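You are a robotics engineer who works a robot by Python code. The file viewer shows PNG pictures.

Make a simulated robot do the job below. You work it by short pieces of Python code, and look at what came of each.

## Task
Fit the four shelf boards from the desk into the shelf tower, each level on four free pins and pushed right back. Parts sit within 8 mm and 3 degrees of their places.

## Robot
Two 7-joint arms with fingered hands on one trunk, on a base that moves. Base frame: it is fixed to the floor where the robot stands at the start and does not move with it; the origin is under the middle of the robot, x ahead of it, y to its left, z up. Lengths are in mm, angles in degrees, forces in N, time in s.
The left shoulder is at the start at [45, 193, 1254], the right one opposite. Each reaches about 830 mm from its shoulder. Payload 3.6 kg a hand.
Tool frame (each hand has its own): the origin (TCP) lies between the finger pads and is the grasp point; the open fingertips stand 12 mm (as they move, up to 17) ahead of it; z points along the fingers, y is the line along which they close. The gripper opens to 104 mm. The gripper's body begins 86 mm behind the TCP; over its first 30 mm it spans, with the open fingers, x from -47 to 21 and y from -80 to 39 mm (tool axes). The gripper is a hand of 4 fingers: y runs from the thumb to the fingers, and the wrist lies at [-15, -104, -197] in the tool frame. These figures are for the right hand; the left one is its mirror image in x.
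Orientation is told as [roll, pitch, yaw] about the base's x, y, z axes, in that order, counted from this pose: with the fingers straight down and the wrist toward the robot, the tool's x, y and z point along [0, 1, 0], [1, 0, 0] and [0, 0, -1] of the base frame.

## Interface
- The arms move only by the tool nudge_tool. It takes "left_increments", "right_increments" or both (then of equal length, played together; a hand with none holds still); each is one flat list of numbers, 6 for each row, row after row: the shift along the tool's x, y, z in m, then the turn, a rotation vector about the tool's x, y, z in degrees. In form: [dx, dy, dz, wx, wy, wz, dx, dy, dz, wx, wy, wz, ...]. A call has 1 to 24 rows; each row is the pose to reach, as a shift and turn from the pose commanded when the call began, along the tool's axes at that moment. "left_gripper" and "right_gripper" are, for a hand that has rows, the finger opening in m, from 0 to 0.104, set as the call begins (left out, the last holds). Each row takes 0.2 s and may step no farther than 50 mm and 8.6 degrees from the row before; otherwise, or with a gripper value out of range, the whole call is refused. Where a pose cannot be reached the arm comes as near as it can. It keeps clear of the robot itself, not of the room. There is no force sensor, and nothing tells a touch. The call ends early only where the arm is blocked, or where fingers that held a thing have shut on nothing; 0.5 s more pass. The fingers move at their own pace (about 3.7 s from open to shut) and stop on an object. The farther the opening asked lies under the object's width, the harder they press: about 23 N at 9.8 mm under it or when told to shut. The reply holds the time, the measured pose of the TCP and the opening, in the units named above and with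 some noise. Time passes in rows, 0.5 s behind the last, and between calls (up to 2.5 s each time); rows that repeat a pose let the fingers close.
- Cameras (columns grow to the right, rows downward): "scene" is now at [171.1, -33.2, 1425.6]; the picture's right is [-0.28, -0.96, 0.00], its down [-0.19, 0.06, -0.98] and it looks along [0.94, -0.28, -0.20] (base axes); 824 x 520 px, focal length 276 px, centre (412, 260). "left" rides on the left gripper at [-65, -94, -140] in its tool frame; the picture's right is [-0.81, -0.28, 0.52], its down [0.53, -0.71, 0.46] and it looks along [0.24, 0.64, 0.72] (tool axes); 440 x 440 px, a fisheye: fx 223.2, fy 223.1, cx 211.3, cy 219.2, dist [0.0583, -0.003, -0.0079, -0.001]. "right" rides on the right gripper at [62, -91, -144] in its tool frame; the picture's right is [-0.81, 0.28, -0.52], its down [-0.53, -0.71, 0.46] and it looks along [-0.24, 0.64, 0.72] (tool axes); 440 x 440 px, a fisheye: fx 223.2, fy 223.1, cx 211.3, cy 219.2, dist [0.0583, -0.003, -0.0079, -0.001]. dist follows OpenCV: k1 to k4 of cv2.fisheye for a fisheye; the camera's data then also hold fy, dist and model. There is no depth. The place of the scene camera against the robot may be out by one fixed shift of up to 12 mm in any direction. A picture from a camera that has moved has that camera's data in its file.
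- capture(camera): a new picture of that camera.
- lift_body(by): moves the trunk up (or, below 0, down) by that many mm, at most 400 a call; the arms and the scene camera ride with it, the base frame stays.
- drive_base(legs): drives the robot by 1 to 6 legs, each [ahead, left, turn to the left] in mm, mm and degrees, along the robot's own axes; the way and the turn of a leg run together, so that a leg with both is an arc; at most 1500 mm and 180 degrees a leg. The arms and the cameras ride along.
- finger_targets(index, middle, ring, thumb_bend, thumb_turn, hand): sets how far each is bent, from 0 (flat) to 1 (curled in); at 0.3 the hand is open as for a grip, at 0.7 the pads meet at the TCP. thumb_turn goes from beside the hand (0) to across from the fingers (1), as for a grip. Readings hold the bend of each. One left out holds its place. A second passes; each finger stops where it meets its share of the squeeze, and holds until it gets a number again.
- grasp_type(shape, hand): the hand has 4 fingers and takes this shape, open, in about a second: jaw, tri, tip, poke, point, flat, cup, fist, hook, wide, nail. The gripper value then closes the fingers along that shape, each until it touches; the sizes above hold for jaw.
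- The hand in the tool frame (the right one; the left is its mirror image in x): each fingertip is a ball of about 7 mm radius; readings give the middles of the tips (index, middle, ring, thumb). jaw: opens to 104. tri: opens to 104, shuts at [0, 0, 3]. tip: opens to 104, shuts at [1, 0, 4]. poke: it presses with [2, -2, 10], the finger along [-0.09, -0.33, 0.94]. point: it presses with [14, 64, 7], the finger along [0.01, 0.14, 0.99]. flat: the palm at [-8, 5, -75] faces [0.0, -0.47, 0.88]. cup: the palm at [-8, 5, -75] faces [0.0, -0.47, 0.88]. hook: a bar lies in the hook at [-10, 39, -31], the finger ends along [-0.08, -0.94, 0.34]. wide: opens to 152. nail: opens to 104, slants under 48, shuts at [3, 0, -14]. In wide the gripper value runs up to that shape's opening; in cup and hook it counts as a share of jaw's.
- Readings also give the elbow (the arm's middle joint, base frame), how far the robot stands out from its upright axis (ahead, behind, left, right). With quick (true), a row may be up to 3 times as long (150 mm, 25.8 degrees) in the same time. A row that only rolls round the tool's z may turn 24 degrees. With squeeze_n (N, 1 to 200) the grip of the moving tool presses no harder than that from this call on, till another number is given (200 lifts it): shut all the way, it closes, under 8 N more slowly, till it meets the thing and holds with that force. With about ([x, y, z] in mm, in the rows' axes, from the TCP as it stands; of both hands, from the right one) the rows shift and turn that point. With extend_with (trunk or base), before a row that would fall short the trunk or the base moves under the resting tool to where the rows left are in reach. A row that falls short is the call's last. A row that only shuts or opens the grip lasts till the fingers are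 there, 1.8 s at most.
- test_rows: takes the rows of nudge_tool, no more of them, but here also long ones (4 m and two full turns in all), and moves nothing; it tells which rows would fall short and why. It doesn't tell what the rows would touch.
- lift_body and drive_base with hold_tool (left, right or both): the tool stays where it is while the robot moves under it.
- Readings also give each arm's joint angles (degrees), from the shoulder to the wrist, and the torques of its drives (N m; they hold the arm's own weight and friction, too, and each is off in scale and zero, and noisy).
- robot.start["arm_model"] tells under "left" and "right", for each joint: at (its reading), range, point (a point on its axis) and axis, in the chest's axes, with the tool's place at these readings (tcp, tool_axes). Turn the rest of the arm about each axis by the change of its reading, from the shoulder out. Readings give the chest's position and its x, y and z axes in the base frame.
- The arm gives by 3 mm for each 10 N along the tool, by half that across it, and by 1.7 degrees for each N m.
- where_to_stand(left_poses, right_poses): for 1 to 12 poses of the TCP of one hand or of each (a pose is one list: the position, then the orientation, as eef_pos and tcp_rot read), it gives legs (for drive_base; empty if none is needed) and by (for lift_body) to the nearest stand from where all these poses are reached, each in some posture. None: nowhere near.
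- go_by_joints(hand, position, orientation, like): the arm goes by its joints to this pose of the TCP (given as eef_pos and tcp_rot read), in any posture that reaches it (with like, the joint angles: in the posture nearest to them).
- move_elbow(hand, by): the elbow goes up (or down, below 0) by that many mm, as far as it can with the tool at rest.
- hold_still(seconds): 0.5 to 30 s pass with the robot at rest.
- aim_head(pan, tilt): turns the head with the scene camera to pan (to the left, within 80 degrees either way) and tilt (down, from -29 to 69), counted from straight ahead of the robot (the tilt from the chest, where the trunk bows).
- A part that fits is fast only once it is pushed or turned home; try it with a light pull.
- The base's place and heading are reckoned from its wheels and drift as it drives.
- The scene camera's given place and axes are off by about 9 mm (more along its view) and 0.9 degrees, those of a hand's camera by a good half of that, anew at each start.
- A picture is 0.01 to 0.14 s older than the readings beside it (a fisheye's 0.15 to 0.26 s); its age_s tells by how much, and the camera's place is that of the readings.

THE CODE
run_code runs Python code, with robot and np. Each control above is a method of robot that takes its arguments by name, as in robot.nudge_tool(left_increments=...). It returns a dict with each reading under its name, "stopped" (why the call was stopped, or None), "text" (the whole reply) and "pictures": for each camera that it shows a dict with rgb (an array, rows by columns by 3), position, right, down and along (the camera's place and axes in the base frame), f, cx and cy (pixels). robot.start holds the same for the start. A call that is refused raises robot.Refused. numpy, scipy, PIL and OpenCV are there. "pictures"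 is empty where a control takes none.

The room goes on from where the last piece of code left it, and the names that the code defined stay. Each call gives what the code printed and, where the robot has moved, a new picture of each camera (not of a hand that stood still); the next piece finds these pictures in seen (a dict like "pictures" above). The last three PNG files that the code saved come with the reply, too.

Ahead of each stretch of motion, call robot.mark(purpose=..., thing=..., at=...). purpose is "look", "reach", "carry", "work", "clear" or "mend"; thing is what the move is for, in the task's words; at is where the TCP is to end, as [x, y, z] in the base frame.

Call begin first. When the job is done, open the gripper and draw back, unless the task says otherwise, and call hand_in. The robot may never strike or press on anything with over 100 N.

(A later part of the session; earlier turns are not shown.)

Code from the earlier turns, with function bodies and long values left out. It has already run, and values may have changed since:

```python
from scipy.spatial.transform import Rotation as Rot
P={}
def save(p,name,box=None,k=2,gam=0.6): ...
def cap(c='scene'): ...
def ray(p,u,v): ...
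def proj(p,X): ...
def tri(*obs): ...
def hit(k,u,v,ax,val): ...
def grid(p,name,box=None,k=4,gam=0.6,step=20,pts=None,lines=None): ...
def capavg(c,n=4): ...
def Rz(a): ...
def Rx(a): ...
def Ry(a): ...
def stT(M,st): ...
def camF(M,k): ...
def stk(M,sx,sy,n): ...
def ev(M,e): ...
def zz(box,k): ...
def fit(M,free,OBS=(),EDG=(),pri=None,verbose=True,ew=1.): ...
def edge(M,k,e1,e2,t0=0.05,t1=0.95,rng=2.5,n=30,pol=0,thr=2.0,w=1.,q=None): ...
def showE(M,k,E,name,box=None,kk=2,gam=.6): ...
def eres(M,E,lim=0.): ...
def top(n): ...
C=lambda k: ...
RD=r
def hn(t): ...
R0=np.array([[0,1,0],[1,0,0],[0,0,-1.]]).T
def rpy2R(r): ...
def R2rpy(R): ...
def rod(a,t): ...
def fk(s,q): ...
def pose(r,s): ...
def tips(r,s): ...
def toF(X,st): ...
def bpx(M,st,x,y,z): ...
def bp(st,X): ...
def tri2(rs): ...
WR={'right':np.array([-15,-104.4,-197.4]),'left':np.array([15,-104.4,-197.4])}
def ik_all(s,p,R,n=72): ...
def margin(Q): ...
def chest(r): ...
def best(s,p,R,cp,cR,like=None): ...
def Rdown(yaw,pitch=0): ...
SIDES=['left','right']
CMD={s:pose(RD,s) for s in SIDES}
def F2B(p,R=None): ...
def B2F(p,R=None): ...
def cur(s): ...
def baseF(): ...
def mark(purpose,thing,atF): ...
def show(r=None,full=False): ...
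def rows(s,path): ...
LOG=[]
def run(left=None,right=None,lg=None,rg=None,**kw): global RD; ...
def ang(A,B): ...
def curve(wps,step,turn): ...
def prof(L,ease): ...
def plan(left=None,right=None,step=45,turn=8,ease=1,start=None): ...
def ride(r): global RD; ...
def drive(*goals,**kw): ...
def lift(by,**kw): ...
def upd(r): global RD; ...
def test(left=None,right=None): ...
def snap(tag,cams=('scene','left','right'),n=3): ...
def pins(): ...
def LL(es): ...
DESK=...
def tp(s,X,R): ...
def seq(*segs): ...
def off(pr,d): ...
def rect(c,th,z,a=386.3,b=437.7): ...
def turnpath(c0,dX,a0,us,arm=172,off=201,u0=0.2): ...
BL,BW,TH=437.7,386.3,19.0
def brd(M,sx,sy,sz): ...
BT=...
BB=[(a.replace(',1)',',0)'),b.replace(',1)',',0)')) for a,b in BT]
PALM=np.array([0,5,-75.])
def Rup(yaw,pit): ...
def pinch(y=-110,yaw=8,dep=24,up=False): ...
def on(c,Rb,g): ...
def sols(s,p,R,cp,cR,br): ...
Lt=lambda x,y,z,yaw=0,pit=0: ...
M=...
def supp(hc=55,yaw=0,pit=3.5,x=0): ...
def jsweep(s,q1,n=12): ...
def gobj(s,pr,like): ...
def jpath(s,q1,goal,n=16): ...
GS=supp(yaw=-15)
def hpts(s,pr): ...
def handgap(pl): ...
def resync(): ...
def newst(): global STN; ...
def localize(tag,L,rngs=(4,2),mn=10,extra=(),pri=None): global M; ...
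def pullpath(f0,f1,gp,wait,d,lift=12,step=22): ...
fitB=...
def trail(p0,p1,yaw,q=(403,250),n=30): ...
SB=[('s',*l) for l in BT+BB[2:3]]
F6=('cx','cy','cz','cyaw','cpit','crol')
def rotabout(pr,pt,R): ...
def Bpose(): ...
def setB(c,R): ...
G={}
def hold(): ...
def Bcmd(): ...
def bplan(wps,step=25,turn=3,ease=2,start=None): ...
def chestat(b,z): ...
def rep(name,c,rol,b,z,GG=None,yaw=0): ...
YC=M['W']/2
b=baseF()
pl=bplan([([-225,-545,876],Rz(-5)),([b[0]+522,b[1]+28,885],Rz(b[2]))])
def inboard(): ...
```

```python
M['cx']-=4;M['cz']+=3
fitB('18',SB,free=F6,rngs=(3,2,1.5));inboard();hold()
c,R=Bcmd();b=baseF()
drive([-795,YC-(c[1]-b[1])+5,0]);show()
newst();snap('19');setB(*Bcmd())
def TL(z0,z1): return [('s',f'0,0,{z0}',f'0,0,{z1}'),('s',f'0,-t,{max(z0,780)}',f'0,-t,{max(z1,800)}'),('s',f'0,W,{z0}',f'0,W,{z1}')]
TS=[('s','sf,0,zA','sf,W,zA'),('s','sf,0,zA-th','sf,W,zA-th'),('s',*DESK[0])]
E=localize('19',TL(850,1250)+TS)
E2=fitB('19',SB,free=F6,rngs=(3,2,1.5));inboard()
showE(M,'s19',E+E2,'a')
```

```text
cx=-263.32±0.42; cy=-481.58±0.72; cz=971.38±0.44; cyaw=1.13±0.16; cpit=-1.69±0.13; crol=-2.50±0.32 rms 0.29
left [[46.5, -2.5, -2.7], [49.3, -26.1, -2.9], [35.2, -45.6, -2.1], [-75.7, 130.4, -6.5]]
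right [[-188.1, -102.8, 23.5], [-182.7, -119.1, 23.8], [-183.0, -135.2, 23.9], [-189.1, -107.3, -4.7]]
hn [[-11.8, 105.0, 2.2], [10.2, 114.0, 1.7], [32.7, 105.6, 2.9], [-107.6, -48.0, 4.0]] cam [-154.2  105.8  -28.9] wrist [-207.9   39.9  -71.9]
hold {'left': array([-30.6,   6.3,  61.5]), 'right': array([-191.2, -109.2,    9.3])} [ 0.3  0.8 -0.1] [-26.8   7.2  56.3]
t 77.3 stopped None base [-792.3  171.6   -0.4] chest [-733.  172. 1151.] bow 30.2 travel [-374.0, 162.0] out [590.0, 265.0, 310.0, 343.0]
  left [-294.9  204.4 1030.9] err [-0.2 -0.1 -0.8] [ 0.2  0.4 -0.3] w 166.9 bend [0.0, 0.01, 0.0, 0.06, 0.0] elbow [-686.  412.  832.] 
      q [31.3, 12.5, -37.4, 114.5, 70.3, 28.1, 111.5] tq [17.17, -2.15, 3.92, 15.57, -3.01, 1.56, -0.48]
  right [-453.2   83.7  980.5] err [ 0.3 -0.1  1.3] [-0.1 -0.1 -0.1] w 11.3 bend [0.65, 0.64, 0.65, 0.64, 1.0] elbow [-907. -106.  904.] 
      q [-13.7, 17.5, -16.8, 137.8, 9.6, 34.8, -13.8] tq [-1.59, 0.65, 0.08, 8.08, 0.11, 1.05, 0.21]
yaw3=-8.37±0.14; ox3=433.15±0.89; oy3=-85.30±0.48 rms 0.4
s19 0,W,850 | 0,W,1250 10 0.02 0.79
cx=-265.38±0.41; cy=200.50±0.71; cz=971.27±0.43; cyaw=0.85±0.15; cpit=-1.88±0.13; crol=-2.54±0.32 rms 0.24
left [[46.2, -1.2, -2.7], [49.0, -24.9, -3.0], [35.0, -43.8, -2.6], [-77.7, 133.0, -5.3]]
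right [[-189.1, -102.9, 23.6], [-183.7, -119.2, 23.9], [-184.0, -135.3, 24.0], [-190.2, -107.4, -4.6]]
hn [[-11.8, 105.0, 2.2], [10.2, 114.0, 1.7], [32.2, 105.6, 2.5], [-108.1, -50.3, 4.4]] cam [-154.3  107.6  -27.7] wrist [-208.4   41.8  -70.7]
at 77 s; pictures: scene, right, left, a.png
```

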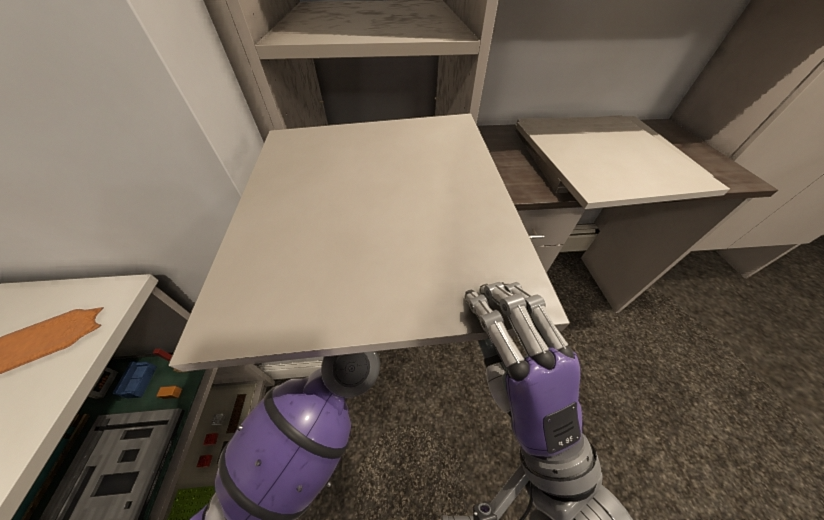

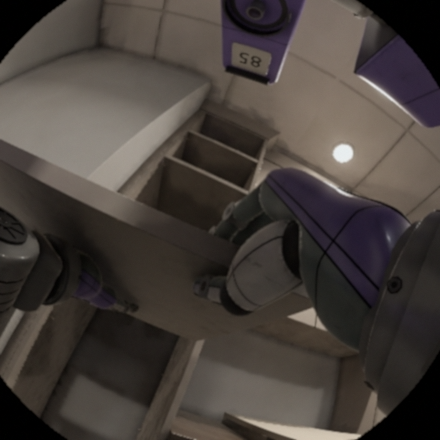

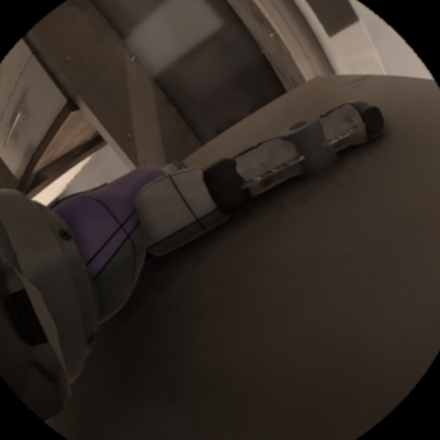

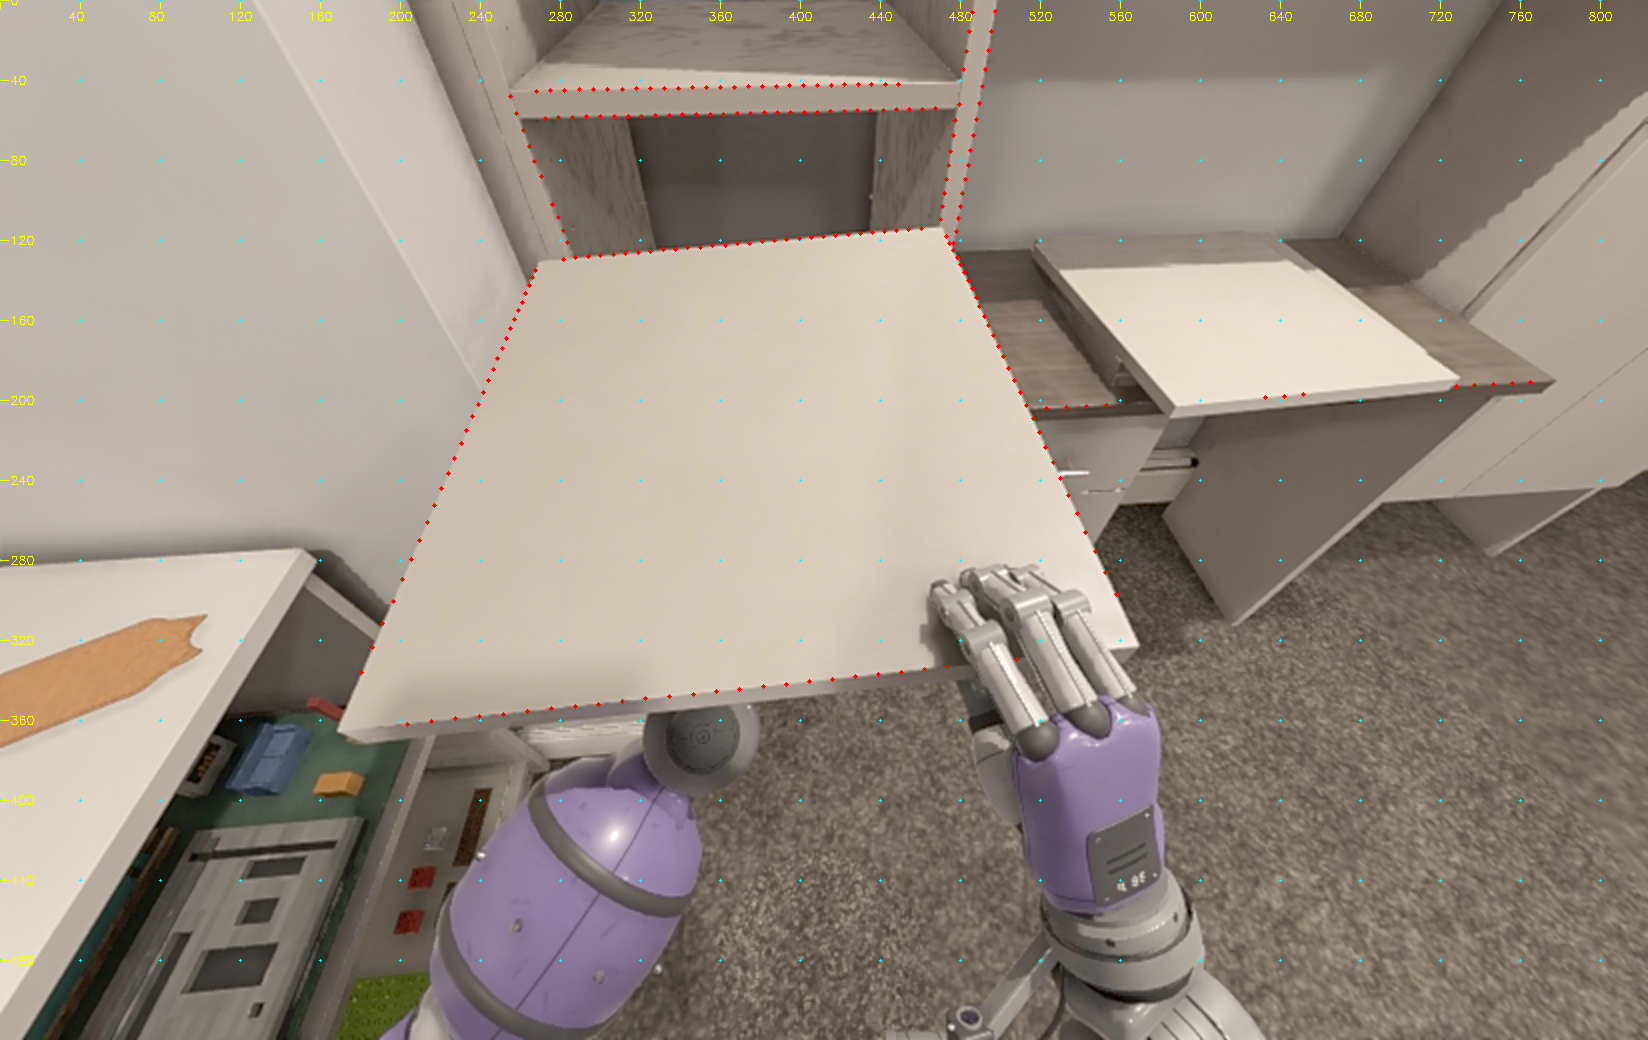

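```python
PL=np.array([-185.7,-111,9.5])
def initB():
    c,R=Bcmd();setB(B2F(RD['right_eef_pos'])-R@PL,R)
def measB(tag,r=True):
    initB();E=fitB(tag,SB[:4]+([('r',*BT[2]),('r',*BB[2])] if r else []),free=F6,rngs=(4,2,1.5),pri={k:(M[k],s) for k,s in zip(F6,(4,4,5,1.5,2,2))});inboard();corners();return E
def corners():
    X=np.array([brd(M,sx,sy,sz) for sx in(1,-1) for sy in(1,-1) for sz in(0,1)]).reshape(2,2,2,3)
    print('gaps rear L/R',(M['W']-X[0,0,:,1].max()).round(1),X[0,1,:,1].min().round(1),'front L/R',(M['W']-X[1,0,:,1].max()).round(1),X[1,1,:,1].min().round(1),'| rear X',X[0,:,0,0].round(1),'front X',X[1,:,0,0].round(1),'| bottom z RL,RR,FL,FR',X[:,:,0,2].ravel().round(1))
E2=measB('19');hold()
def BP(x,z,rol,y=None):
    R=Rx(rol);return (np.array([x,YC if y is None else y,z+TH/2])-R@[0,0,TH/2],R)
zin=M['z3']+3+32+60
pl=bplan([BP(-250,zin,18)],step=15,turn=2.5)
if test(**pl) and run(**pl):
    show();snap('20');E2=measB('20');showE(M,'s20',E2,'a')
```

```text
cx=-272.61±0.22; cy=200.52±0.43; cz=972.07±0.25; cyaw=0.84±0.11; cpit=-2.28±0.07; crol=-2.58±0.13 rms 0.26
left [[53.4, -1.3, -4.1], [56.2, -24.9, -4.4], [42.2, -43.9, -4.0], [-70.6, 132.9, -5.7]]
right [[-181.7, -103.1, 23.8], [-176.3, -119.4, 24.0], [-176.6, -135.5, 24.1], [-183.0, -107.5, -4.4]]
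hn [[-11.8, 105.0, 2.2], [10.2, 114.0, 1.7], [32.2, 105.6, 2.5], [-108.1, -50.3, 4.4]] cam [-147.4  107.4  -27.6] wrist [-201.7   41.7  -70.3]
gaps rear L/R -7.6 10.8 front L/R -1.1 4.4 | rear X [-56.4 -51.5] front X [-493.7 -488.8] | bottom z RL,RR,FL,FR [972.1 989.5 954.7 972. ]
hold {'left': array([-22.9,   7.4,  61. ]), 'right': array([-184.9, -109.5,    9.6])} [ 0.5  1.4 -0.2] [-26.8   7.2  56.3]
STOPPED/SHORT stopped in row 11 (right hand): the held thing left the tool; the commanded pose is now the measured one ["left joints allow a turn about the tool's z of: [320.0, -170.0]", "right joints allow a turn about the tool's z of: [10.0, -90.0]", 'stopped in row 11 (right hand): the held thing left the tool; the commanded pose is now the measured one']
t 81.0 stopped stopped in row 11 (right hand): the held thing left the tool; the commanded pose is now the measured one base [-795.5  175.3   -0.1] chest [-738.  176. 1151.] bow 30.2 travel [-374.0, 162.0] out [613.0, 266.0, 324.0, 318.0]
  left [-273.5  184.2 1028.9] err [-0.6 -1.9 -2.1] [ 0.2  0.1 -0.1] w 168.3 bend [0.0, 0.0, 0.0, 0.0, 0.06] elbow [-672.  431.  836.] 
      q [34.9, 14.8, -34.4, 116.3, 103.1, 16.2, 67.7] tq [8.14, 0.4, 2.4, 6.84, -0.46, -0.06, -0.16]
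  right [-436.9   88.9  947.5] err [-1.9 -1.9  1.5] [ 0.1 -0.1 -0.2] w 0.4 bend [0.69, 0.7, 0.7, 0.7, 1.0] elbow [-884.  -78.  878.] 
      q [-6.5, 13.2, -24.1, 126.1, 24.3, 45.6, -13.5] tq [-1.03, 0.87, -0.13, 6.53, -0.25, 0.61, -0.01]
  ! left joints allow a turn about the tool's z of [320.0, -170.0]
  ! right joints allow a turn about the tool's z of [10.0, -90.0]
  ! stopped in row 11 (right hand) the held thing left the tool; the commanded pose is now the measured one
at 81 s; pictures: scene, right, left
```

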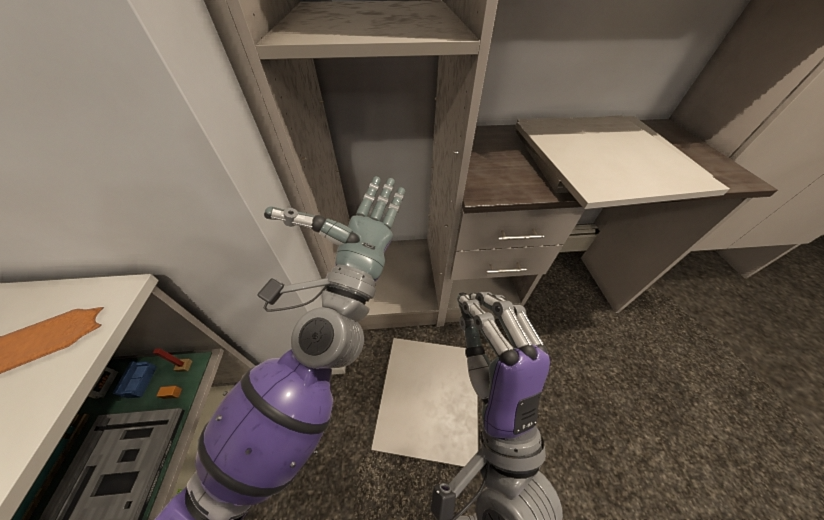

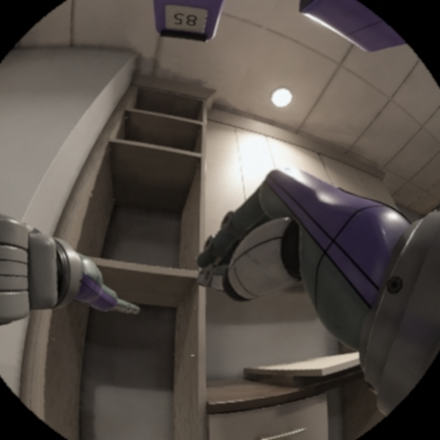

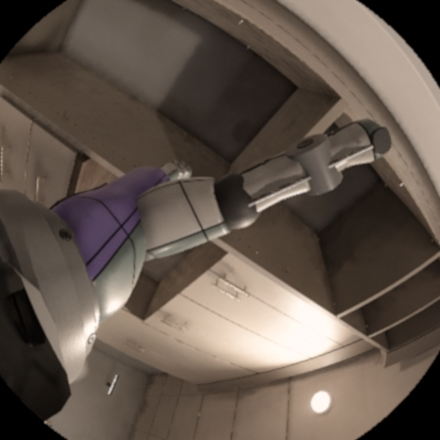

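```python
snap('21');print(hn(RD['left_fingertips']),len(pl['left']))
cs=np.array([hit(C('s21'),*q,2,19) for q in [(393,338),(372,449),(463,465),(465,348)]]);print(cs)
def jac(r,s):
    cp,cR=B2F(*chest(r));p,R,pts,axs=fk(s,np.array(r[s+'_joint angles']));pts=pts@cR.T+cp;axs=axs@cR.T
    return pts,axs,cR@p+cp,cR@R
def greg(r,s):
    pts,axs,p,R=jac(r,s);up=np.array([0,0,1.]);A=np.zeros((7,5))
    for i in range(7):
        f=lambda v:axs[i]@np.cross(v/1000,up)
        if i<3: A[i,0]=f(pts[3]-pts[1])
        if i<4: A[i,1]=f(pts[5]-pts[3])
        for j in range(3): A[i,2+j]=f(R[:,j]*100)
    return A
GM={}
for s in SIDES:
    fr=[r for r in [robot.start]+LOG if r['t']<29 or 40<r['t']<56 or r['t']>80 or (s=='left' and 56<r['t']<63)]
    A=np.concatenate([np.c_[greg(r,s),np.eye(7)] for r in fr]);y=np.concatenate([r[s+'_joint torques'] for r in fr]);w=np.tile([1,1,1.5,1.5,8,8,10],len(fr))
    GM[s]=np.linalg.lstsq(A*w[:,None],y*w,rcond=None)[0];print(s,GM[s],(A@GM[s]-y).reshape(-1,7).std(0))
WT=1/np.array([.8,.7,.5,.5,.08,.08,.06])
def ext(r,s): return np.array(r[s+'_joint torques'])-np.c_[greg(r,s),np.eye(7)]@GM[s]
def force(r,s,at=None):
    """force that the hand exerts, assumed to act at point at (F frame)"""
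    pts,axs,p,R=jac(r,s);at=p if at is None else at
    J=np.cross(axs,(at-pts)/1000);return np.linalg.lstsq(J*WT[:,None],ext(r,s)*WT,rcond=None)[0].round(1)
def wrench(r,s,at):
    pts,axs,p,R=jac(r,s);J=np.c_[np.cross(axs,(at-pts)/1000),axs];return np.linalg.lstsq(J*WT[:,None],ext(r,s)*WT,rcond=None)[0]
for r in LOG:
    if 60<r['t']<80:
        pts,axs,p,R=jac(r,'left');at=p+R@PALM;J=np.c_[np.cross(axs,(at-pts)/1000)[:,2],axs[:,:2]];x=np.linalg.lstsq(J*WT[:,None],ext(r,'left')*WT,rcond=None)[0]
        cop=np.array([-x[2]/x[0],x[1]/x[0],0])*1000
        print(r['t'],'left Fz',x[0].round(1),'cop x,h,n',hn(PALM+R.T@cop)[0],'wr',wrench(r,'left',at).round(2),'right',force(r,'right'))
grid(C('s21'),'a',box=(320,280,540,500),k=5,gam=.7,step=20)
```

```text
[[ -11.8  105.     2.2]
 [  10.3  116.6   -0.9]
 [  32.2  106.4    0.2]
 [-106.7  -51.6   10.5]] 11
[[ -55.   212.4   19. ]
 [-476.8  303.5   19. ]
 [-549.1  -19.    19. ]
 [-128.1 -111.7   19. ]]
left [46.919 20.288 -0.814  5.902  6.722  0.823  1.502  0.725  0.373 -0.105  0.002 -0.078] [0.304 0.315 0.187 0.216 0.043 0.045 0.033]
right [41.69  19.505  1.247  4.677  5.21   0.178  0.664  0.453  0.348 -0.04   0.138 -0.045] [0.354 0.436 0.283 0.228 0.046 0.084 0.052]
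60.4 left Fz -0.6 cop x,h,n [ 55.9 -28.7   1.5] wr [-2.17  1.89  0.87  0.19  0.38 -0.15] right [-4.2 -1.9 11.8]
62.7 left Fz 0.8 cop x,h,n [ -30.6 -195.5   11.9] wr [-0.01 -0.29  0.79  0.07  0.16  0.09] right [-4.8 -1.6 11.7]
64.6 left Fz 20.7 cop x,h,n [-15.1  48.3  -1.3] wr [-1.97  1.37 21.04 -0.03 -1.05 -0.38] right [-3.3  0.1  1.1]
65.9 left Fz 17.8 cop x,h,n [-12.4  90.8  -6.3] wr [ 2.66  1.08 17.39 -0.37 -1.84 -0.28] right [-2.2 -0.5  1.2]
68.2 left Fz 18.9 cop x,h,n [-16.4 116.3  -8.5] wr [ 0.99 -0.42 18.31 -0.28 -2.52 -0.18] right [-2.4 -1.4 -0.2]
70.0 left Fz 21.8 cop x,h,n [-9.1 62.1 -4.7] wr [ 0.78 -0.72 21.29 -0.21 -1.61 -0.01] right [-1.  -0.4  1.6]
77.3 left Fz 17.4 cop x,h,n [-12.1 120.4  -9.3] wr [ 0.57  0.45 16.96 -0.32 -2.33 -0.2 ] right [1.6 0.8 2.9]
at 81 s; pictures: a.png
```

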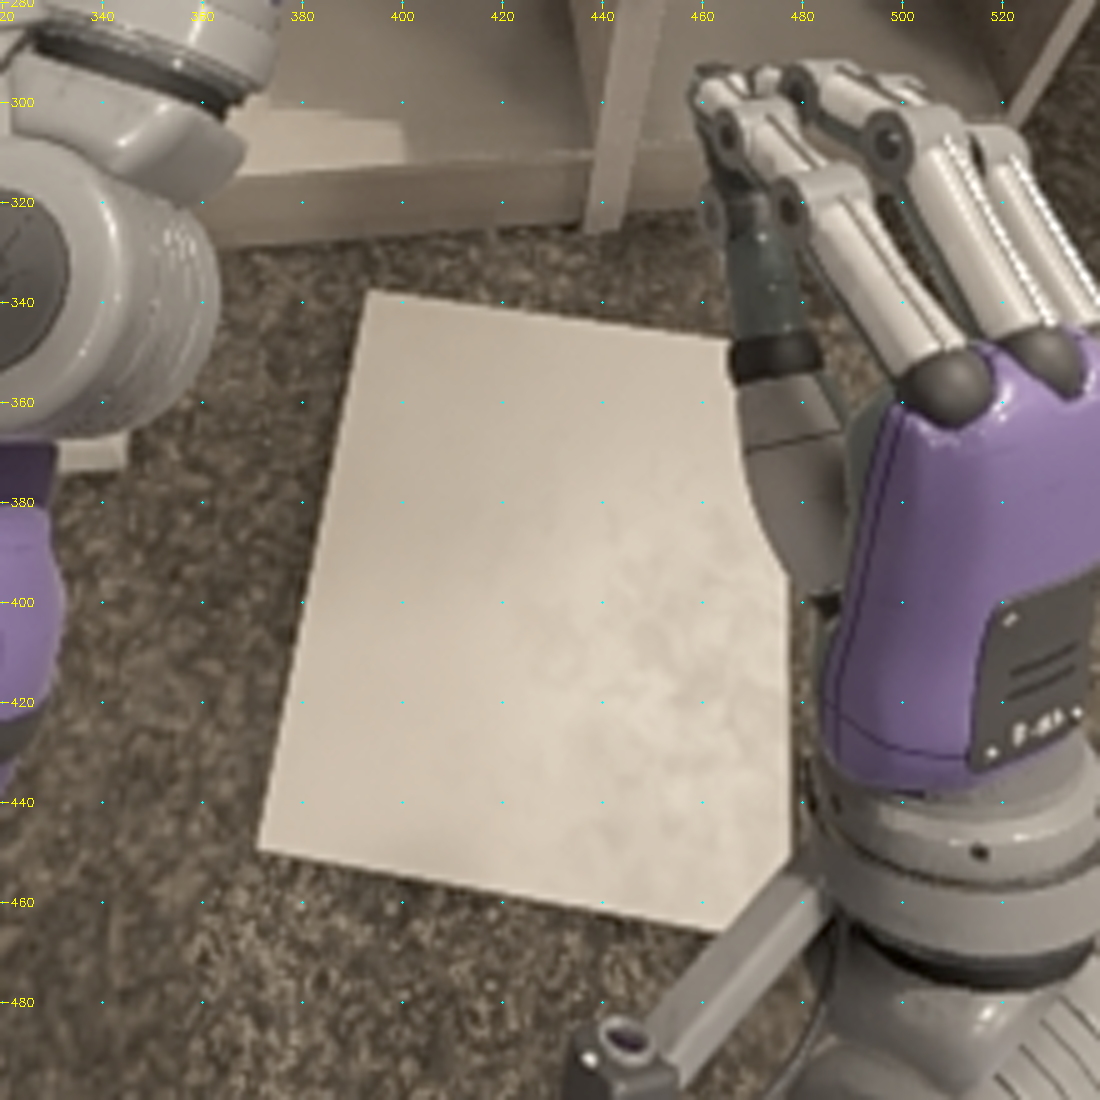

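```python
mark('mend','fallen shelf board',[-500,115,40])
resync()
upd(robot.finger_targets(index=0.3,middle=0.3,ring=0.3,hand='left'))
lift(-374);show(full=True)
snap('22');print('head',B2F(P['s22']['position']))
grid(C('s22'),'a',k=2,gam=.7,step=40)
```

```text
t 87.3 stopped None base [-795.6  175.3   -0.1] chest [-665.  174.  860.] bow 45.8 travel [-87.0, 450.0] out [584.0, 298.0, 333.0, 334.0]
  left [-274.7  184.4  744.6] err [-0.4  0.1  0.5] [-0.2  0.   0.1] w 156.9 bend [0.31, 0.3, 0.3, 0.0, 0.06] elbow [-658.  438.  541.] 
      q [39.7, 16.3, -36.2, 128.6, 105.3, 18.4, 58.7] tq [4.88, 0.73, 1.74, 6.59, -0.53, -0.36, -0.09]
      tips [[-6.1, 57.3, 3.1], [10.6, 58.6, 4.6], [28.0, 59.6, -0.2], [-106.7, -45.5, -89.9]] 
      F [[-222.1, 183.8, 720.8], [-224.7, 167.8, 716.4], [-230.4, 153.7, 706.8], [-324.5, 321.1, 725.5]]
  right [-437.1   90.1  661.2] err [0.  0.  0.1] [ 0.  0. -0.] w 0.4 bend [0.69, 0.71, 0.71, 0.7, 1.0] elbow [-867.  -92.  626.] 
      q [-3.8, 16.0, -26.3, 130.6, 18.3, 53.8, -12.7] tq [-3.16, 0.54, -0.3, 6.57, -0.19, 0.54, 0.07]
      tips [[7.0, 5.0, 5.4], [-10.5, 3.5, 3.0], [-27.9, 4.6, 0.2], [-0.2, -4.7, 2.1]] 
      F [[-433.5, 96.4, 668.3], [-431.3, 80.2, 661.3], [-429.3, 63.3, 656.8], [-435.3, 91.9, 656.7]]
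  ! right hand out of reach, approached as far as the arm can row 1 (row 1: the arm would meet the robot's body; short by 87.0 mm and 0.0 degrees)
head [-515.057  166.967  930.5  ]
at 87 s; pictures: scene, right, left, a.png
```

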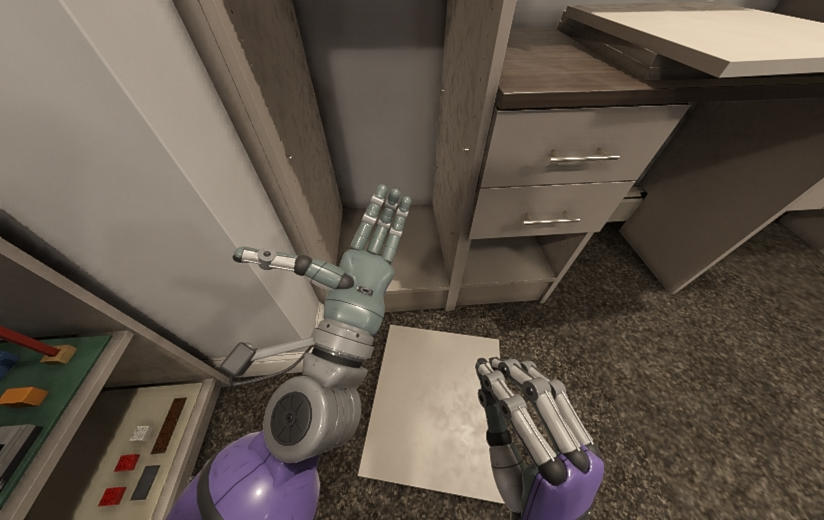

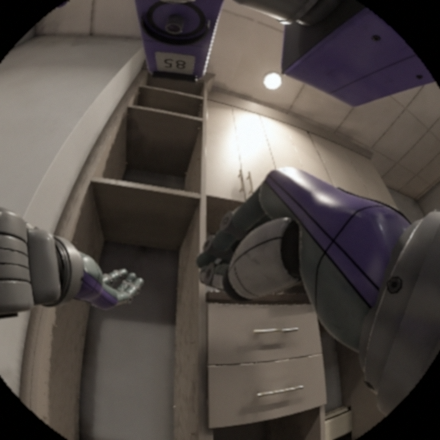

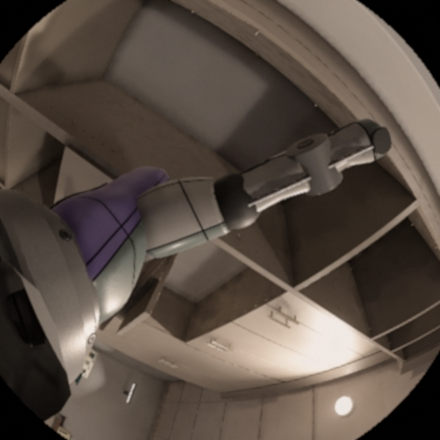

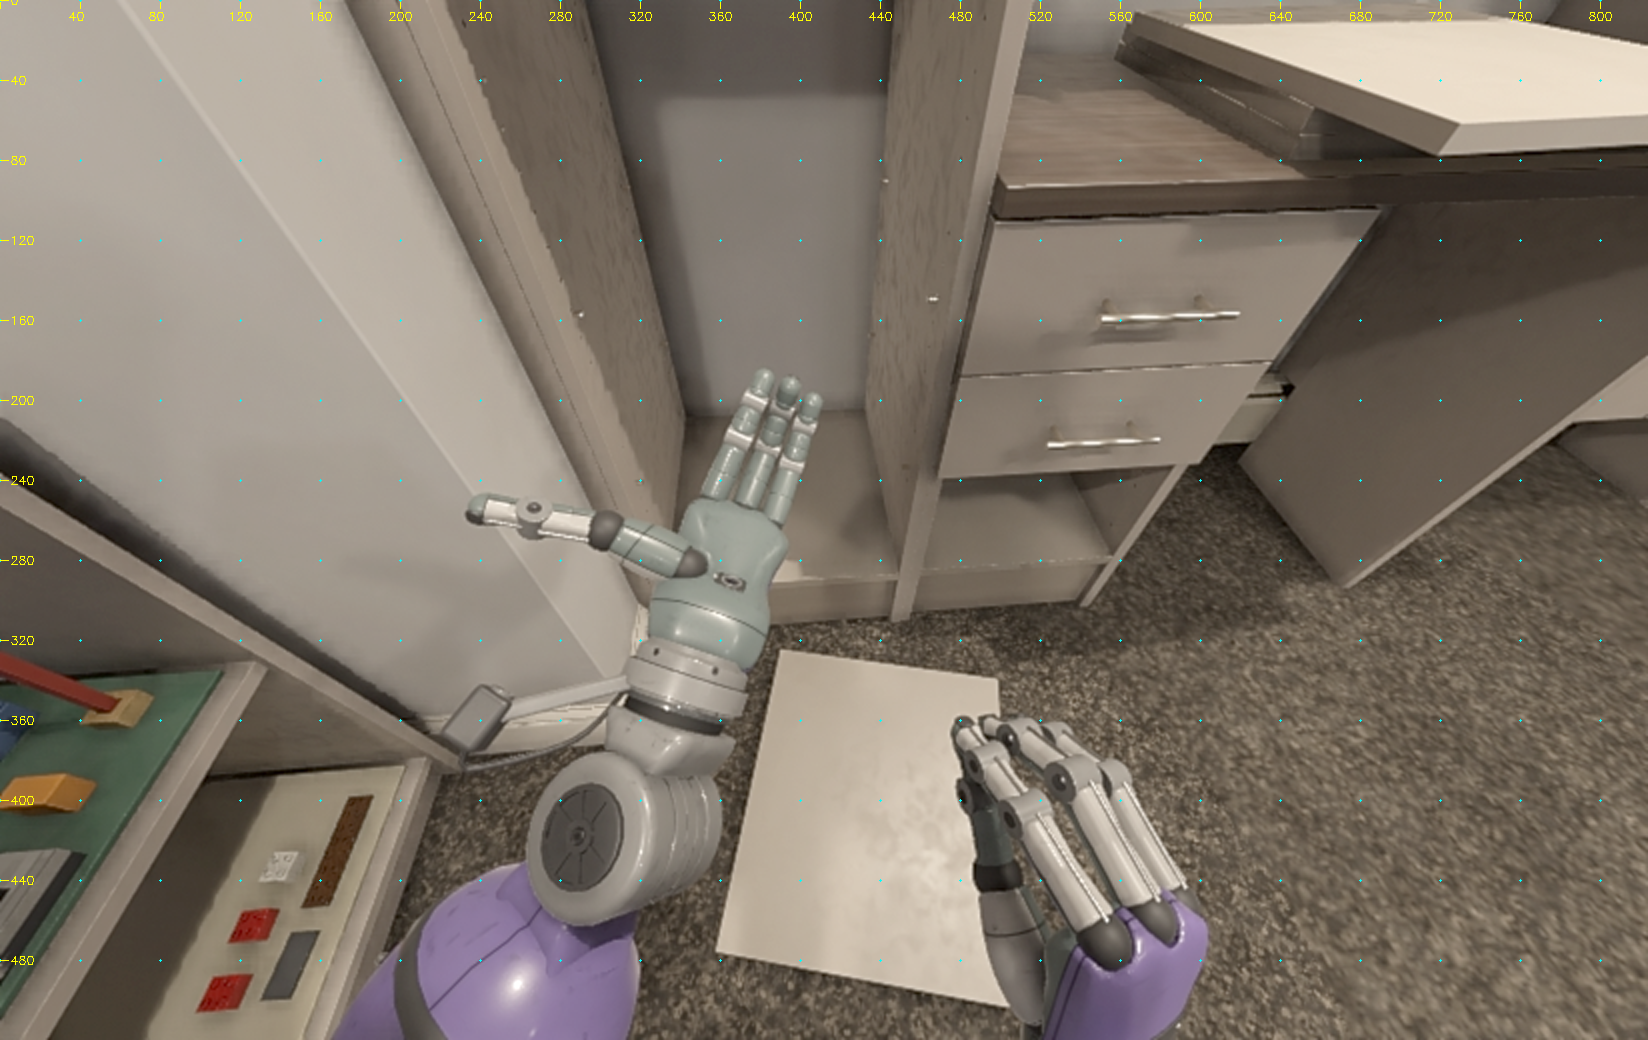

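```python
M.update(cx=-307,cy=69,cz=0,cyaw=-12.3,cpit=0,crol=0)
E=[e for e in (edge(M,k,*l,rng=3) for k in ['s21','s22'] for l in BT) if e and len(e[3])>=8]
M=fit(M,['cx','cy','cyaw'],(),E)
FB=(np.array([M['cx'],M['cy'],0.]),M['cyaw'])
print('plinth',hit(C('s22'),410,310.5,2,0),hit(C('s22'),500,302.5,2,0),'panel',hit(C('s22'),446,310.5,2,0),hit(C('s22'),454,310,2,0),'top',hit(C('s22'),410,290.5,0,20))
print('pins',hit(C('s22'),466.5,149,1,7),hit(C('s22'),290,157,1,383))
def Rj(yaw,dn): return Rz(yaw)@Ry(dn)@Rx(180)@Ry(-90)@R0
MID={'right':np.array([-11,59,3.]),'left':np.array([11,59,3.])}
def mp(s,X,R): return (np.array(X,float)-R@MID[s],R)
resync();b=baseF();cp,cR=B2F(*chest(RD))
gL=mp('left',[b[0]+500,b[1]+170,340],Rj(-5,30));gR=mp('right',[b[0]+500,b[1]-60,340],Rj(12,30))
for s,g in (('left',gL),('right',gR)):
    for br in (-1,1):
        Q=sols(s,*g,cp,cR,br);print('  ',s,br,len(Q),*( [Q[0].round(0),Q[len(Q)//2].round(0),Q[-1].round(0)] if len(Q) else []))
qL=best('left',*gL,cp,cR,like=np.array([45,30,-35,110,45,50,140]))[0];qR=best('right',*gR,cp,cR,like=np.array([45,25,-40,105,50,50,140]))[0]
pl=plan(left=[gL],right=jpath('right',qR,gR),turn=8.4,ease=0);print(qR,len(pl['left']),handgap(pl),test(**pl))
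```

```text
cx=-307.54±0.48; cy=71.20±0.51; cyaw=-12.74±0.18 rms 0.41
plinth [  7.7 133.6   0. ] [  15.8 -219.    -0. ] panel [-2.9 -3.4 -0. ] [ -3.1 -34.3   0. ] top [ 20.  132.2 118.6]
pins [ 36.4   7.  628.7] [ 41.  383.  623.5]
   left -1 13 [  38.   14.  -14.  115.    7.  -81. -167.] [  50.   36.  -36.  115.   17.  -76. -141.] [  77.   50.  -73.  115.   23.  -67. -115.]
   left 1 4 [  61.   45.  -52.  115. -160.   72.   52.] [  71.   49.  -65.  115. -158.   69.   61.] [  77.   50.  -73.  115. -157.   67.   65.]
   right -1 12 [  42.    3.  -25.  110.   -4.  -83. -167.] [  57.   22.  -47.  110.    9.  -82. -141.] [  76.   32.  -72.  110.   19.  -77. -120.]
   right 1 0
test: ['left hand would fall short: row 16, 17, 18, 19, 20, 21, 22, 23, 24 (row 16: joint 5 at its end (1 is at the shoulder); short by 5.0 mm and 2.0 degrees; another posture of the arm reaches the last pose; with extend_with the robot looks for a place from which the rows are in reach)', "right hand would fall short: row 16, 17, 18, 19, 20, 21, 22, 23, 24 (row 16: the arm would meet the robot's body; short by 69.0 mm and 18.0 degrees; another posture of the arm reaches the last pose; with extend_with the robot looks for a place from which the rows are in reach)"]
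[  94.   34.  -94.  110. -155.   71.   76.] 28 [139, 133, 121, 112, 106, 101, 101, 100, 103, 107, 111, 115, 123, 131, 139, 148, 157, 168, 178, 189, 198, 182, 167, 159, 153, 154, 170, 199] False
at 87 s; pictures: scene
```

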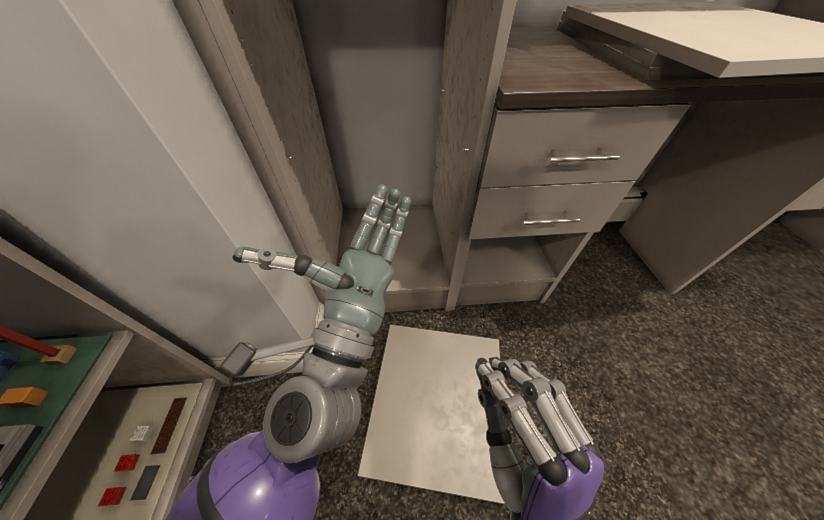

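```python
gL=mp('left',[b[0]+540,b[1]+170,250],Rj(0,-5));gR=mp('right',[b[0]+540,b[1]-90,250],Rj(0,-5))
for s,g in (('left',gL),('right',gR)):
    for br in (-1,1):
        Q=sols(s,*g,cp,cR,br);print('  ',s,br,len(Q),*( [Q[0].round(0),Q[len(Q)//2].round(0),Q[-1].round(0)] if len(Q) else []))
qL=best('left',*gL,cp,cR,like=np.array([50,35,-50,80,140,30,70]))[0];qR=best('right',*gR,cp,cR,like=np.array([50,25,-50,80,-40,-35,-110]))[0]
pl=plan(left=jpath('left',qL,gL),right=jpath('right',qR,gR),turn=8.4,ease=0);print(qL,qR,len(pl['left']),handgap(pl),ang(cur('right')[1],gR[1]),test(**pl))
print(max(hpts(s,a)[:,0].max() for s in SIDES for a in pl[s]))
```

```text
left -1 17 [ 28.  -6.   3.  84.   7.  -8. 167.] [ 34.  19. -29.  84. -59. -25. -96.] [ 55.  35. -71.  84. -51. -48. -70.]
   left 1 15 [ 28.   0.  -5.  84. 147.   9.  34.] [ 35.  21. -34.  84. 121.  28.  88.] [ 55.  35. -71.  84. 129.  48. 110.]
   right -1 14 [  30.   -6.  -13.   80.  -67.  -15. -116.] [ 39.  13. -41.  80. -61. -36. -93.] [ 55.  24. -70.  80. -50. -53. -77.]
   right 1 14 [ 30.  -6. -13.  80. 113.  15.  64.] [ 39.  13. -41.  80. 119.  36.  87.] [ 55.  24. -70.  80. 130.  53. 103.]
test: ["right hand would fall short: row 5, 6, 7, 8, 9, 10, 11, 12, 13, 14, 15, 16, 17, 18, 19, 20, 21, 22, 23, 24 (row 5: the arm would meet the robot's body; short by 29.0 mm and 8.0 degrees; another posture of the arm reaches the last pose; with extend_with the robot looks for a place from which the rows are in reach)"]
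[ 42.  29. -48.  84. 124.  37.  98.] [ 44.  18. -51.  80. -58. -42. -88.] 25 [130, 114, 95, 80, 72, 72, 58, 50, 49, 55, 65, 78, 86, 87, 89, 93, 93, 97, 107, 122, 138, 154, 176, 202, 233] 160.8451573093143 False
-194.41547980631177
at 87 s; pictures: scene
```

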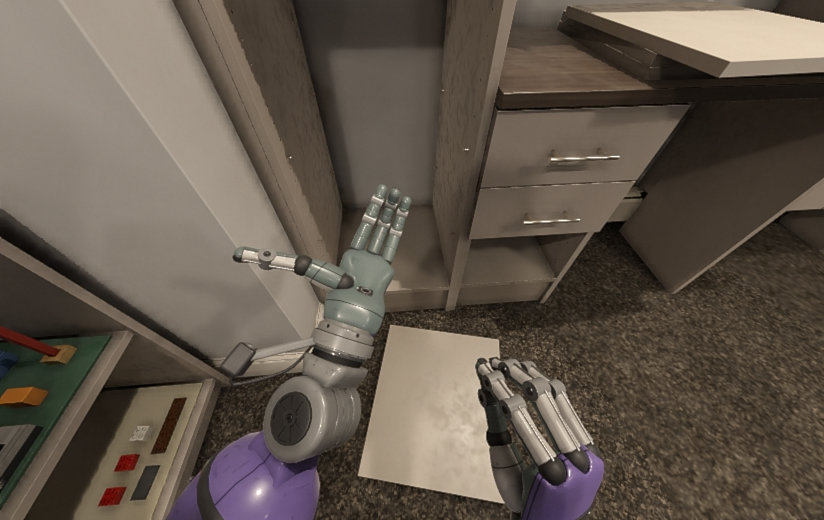

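```python
def bow(path,d):
    n=len(path);return [off(w,np.array(d,float)*np.sin(np.pi*(i+1)/n)**.8 if i<n-1 else [0,0,0]) for i,w in enumerate(path)]
pl=plan(left=bow(jpath('left',qL,gL),[0,60,0]),right=bow(jpath('right',qR,gR),[20,-110,0]),turn=8.5,ease=0);print(len(pl['left']),handgap(pl))
if test(**pl) and run(**pl,rg=104):
    show()
    lift(RD['trunk travel left (down, up)'][0]);show(full=True)
    snap('23');grid(C('r23'),'a',k=2,gam=.7,step=40)
```

```text
24 [152, 152, 151, 152, 156, 161, 168, 176, 185, 191, 194, 196, 199, 202, 205, 207, 207, 208, 209, 212, 217, 223, 229, 233]
test: ["right hand would fall short: row 5, 6, 7, 8, 9, 10, 11, 12, 13, 14, 15, 16, 17, 18, 19, 20, 21, 22, 23, 24 (row 5: the arm would meet the robot's body; short by 11.0 mm and 4.0 degrees; another posture of the arm reaches the last pose; with extend_with the robot looks for a place from which the rows are in reach)"]
at 87 s; pictures: scene
```

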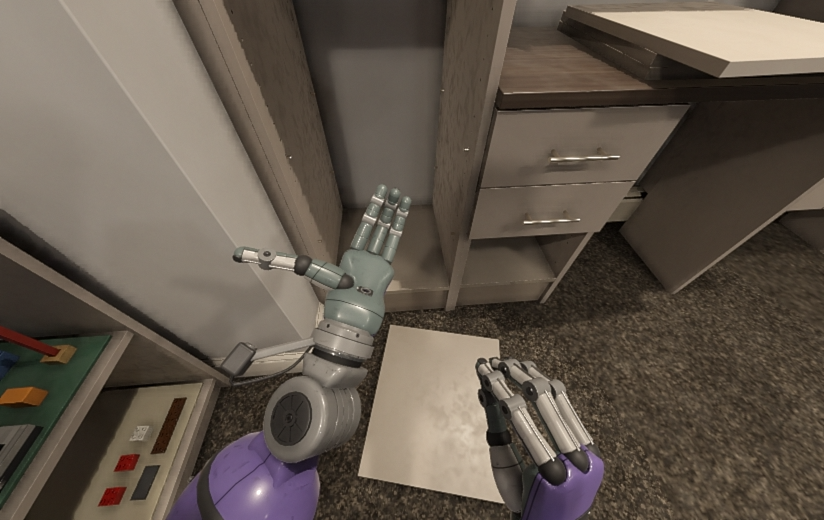

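```python
import re
def tq(**ps):
    n=len(next(iter(ps.values())));ix=np.unique(np.linspace(0,n-1,min(n,24)).round().astype(int))
    r=robot.test_rows(**{s+'_increments':rows(s,[p[i] for i in ix]) for s,p in ps.items()})
    if 'every row is in reach' in r['text']: return 'ok'
    return [(m[0],int(ix[int(m[1])-1]),m[2]) for m in re.findall(r'(left|right) hand would fall short: [^(]*\(row (\d+): ([^;]*;[^;]*)',r['text'])]
rc=cur('right');w0=rc[0]+rc[1]@WR['right']-[b[0],b[1],0];print(w0)
for x in (200,260,320,380):
    for y in (-60,-130,-220,-300):
        path=[off(rc,[max(x,260)-w0[0],0,0])]+[off(rc,[x-w0[0],y-w0[1],z-w0[2]]) for z in range(560,279,-20)]
        r=tq(right=path);print(x,y,r if r=='ok' else (580-20*r[0][1],r[0][2]))
```

```text
[ 166.435 -118.933  551.238]
200 -60 (500, "the arm would meet the robot's body; short by 10.0 mm and 0.0 degrees")
200 -130 (480, "the arm would meet the robot's body; short by 21.0 mm and 0.0 degrees")
200 -220 (400, "the arm would meet the robot's body; short by 14.0 mm and 0.0 degrees")
200 -300 ok
260 -60 (420, "the arm would meet the robot's body; short by 16.0 mm and 0.0 degrees")
260 -130 (280, "the arm would meet the robot's body; short by 16.0 mm and 0.0 degrees")
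260 -220 ok
260 -300 ok
320 -60 (280, 'the arm is stretched; short by 10.0 mm and 0.0 degrees')
320 -130 ok
320 -220 ok
320 -300 ok
380 -60 (300, 'the arm is stretched; short by 8.0 mm and 0.0 degrees')
380 -130 (280, 'the arm is stretched; short by 16.0 mm and 0.0 degrees')
380 -220 (280, 'the arm is stretched; short by 12.0 mm and 0.0 degrees')
380 -300 (280, 'the arm is stretched; short by 22.0 mm and 0.0 degrees')
at 87 s; pictures: scene
```

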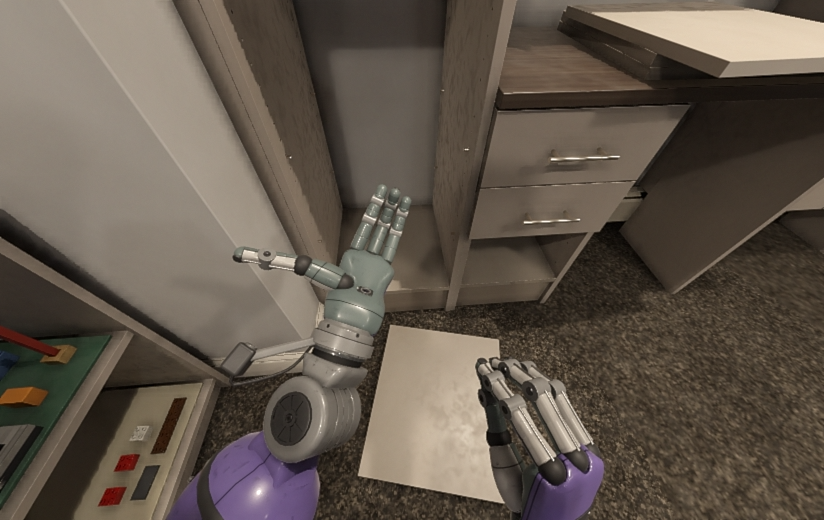

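```python
def early(path,d):
    n=len(path);return [off(w,np.array(d,float)*np.interp((i+1)/n,[0,.2,.35,1],[0,.9,1,0])) for i,w in enumerate(path)]
pl=plan(left=bow(jpath('left',qL,gL),[0,60,0]),right=early(bow(jpath('right',qR,gR),[0,-100,0]),[85,0,10]),turn=8.5,step=49,ease=0);print(len(pl['left']),handgap(pl),max(hpts(s,a)[:,0].max() for s in SIDES for a in pl[s]))
if test(**pl) and run(**pl,rg=104):
    show()
    lift(RD['trunk travel left (down, up)'][0]);show(full=True)
    snap('23');grid(C('r23'),'a',k=2,gam=.7,step=40)
```

```text
24 [143, 134, 128, 126, 127, 129, 133, 140, 149, 158, 164, 169, 174, 178, 182, 185, 189, 193, 198, 204, 211, 219, 227, 233] -194.3945473918799
test: ['right hand would fall short: row 22 (row 22: the arm is stretched; short by 6.0 mm and 248.0 degrees; another posture of the arm reaches the last pose; with extend_with the robot looks for a place from which the rows are in reach)']
at 87 s; pictures: scene
```

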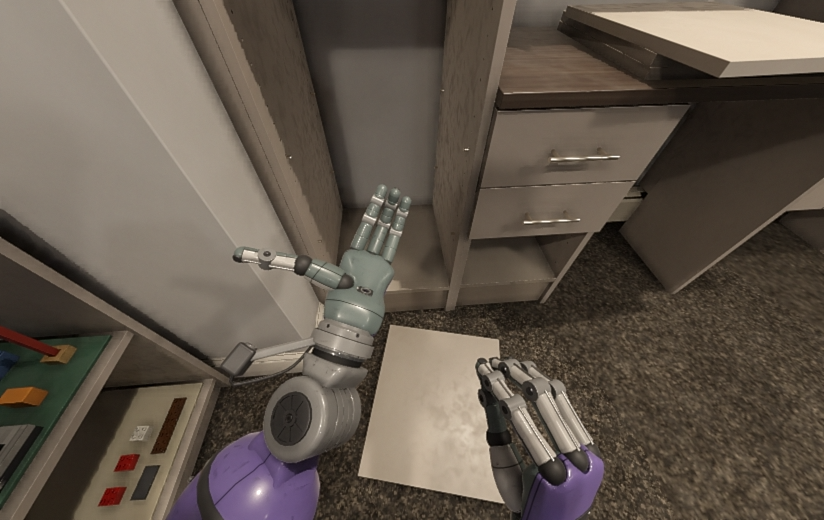

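```python
def rows(s,path):
    p0,Rr=CMD[s];out=[];prev=np.zeros(3)
    for p,R in path:
        p,R=F2B(p,R);v=np.degrees(Rot.from_matrix(Rr.T@R).as_rotvec());n=np.linalg.norm(v)
        if n>1e-6:
            v2=v*(1-360/n)
            if np.linalg.norm(v2-prev)<np.linalg.norm(v-prev): v=v2
        prev=v;out+=list(Rr.T@(p-p0)/1000)+list(v)
    return [float(v) for v in out]
if test(**pl) and run(**pl,rg=104):
    show()
    lift(RD['trunk travel left (down, up)'][0]);show(full=True)
    snap('23');grid(C('r23'),'a',k=2,gam=.7,step=40)
```

```text
t 92.5 stopped None base [-795.5  175.3   -0.1] chest [-664.  174.  860.] bow 45.8 travel [-87.0, 450.0] out [552.0, 298.0, 331.0, 351.0]
  left [-263.7  356.8  307.4] err [-0.   0.5 -1.1] [-0.1 -0.1  0.1] w 156.9 bend [0.31, 0.3, 0.3, 0.0, 0.06] elbow [-695.  436.  545.] 
      q [32.0, 15.0, -24.0, 83.2, 121.5, 21.5, 78.4] tq [4.5, 3.4, 1.02, 6.16, -0.38, -0.04, -0.2]
  right [-261.3   74.6  308.8] err [2.4 0.3 0.3] [-0.1 -0.2  0.1] w 97.5 bend [0.32, 0.3, 0.3, 0.34, 0.98] elbow [-632.  -97.  544.] 
      q [46.2, 19.1, -54.2, 79.7, -56.8, -44.1, -85.5] tq [5.2, -0.02, 1.53, 5.24, -0.57, -0.16, -0.05]
  ! left joints allow a turn about the tool's z of [10.0, -100.0]
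  ! right joints allow a turn about the tool's z of [30.0, 0.0]
t 94.3 stopped None base [-795.6  175.3   -0.1] chest [-646.  176.  788.] bow 47.6 travel [0.0, 536.0] out [551.0, 290.0, 318.0, 363.0]
  left [-261.8  357.3  221. ] err [-0.   0.5 -1.1] [-0.1 -0.1  0.1] w 156.9 bend [0.31, 0.3, 0.3, 0.0, 0.06] elbow [-693.  426.  472.] 
      q [31.4, 12.7, -21.4, 80.9, 111.7, 18.5, 85.3] tq [4.14, 2.35, 1.62, 5.27, -0.39, -0.1, -0.07]
      tips [[-6.1, 57.3, 3.1], [10.6, 58.6, 4.6], [28.0, 59.6, -0.2], [-106.7, -45.5, -89.9]] 
      F [[-253.7, 363.3, 164.2], [-252.1, 346.6, 163.0], [-256.7, 329.2, 161.6], [-355.4, 463.9, 258.4]]
  right [-263.7   74.6  221.9] err [2.4 0.3 0.3] [-0.1 -0.2  0.1] w 97.5 bend [0.32, 0.3, 0.3, 0.34, 0.98] elbow [-589. -110.  477.] 
      q [54.1, 22.5, -68.6, 77.3, -55.3, -51.4, -74.3] tq [4.92, 0.39, 2.33, 4.67, -0.56, -0.17, -0.06]
      tips [[6.1, 54.7, 3.1], [-10.5, 59.1, 4.8], [-27.6, 58.6, 0.7], [-0.5, -59.9, 2.4]] 
      F [[-255.9, 68.6, 167.7], [-253.8, 85.2, 163.5], [-257.9, 102.3, 163.6], [-266.6, 75.0, 281.8]]
at 97 s; pictures: scene, right, left, a.png
```

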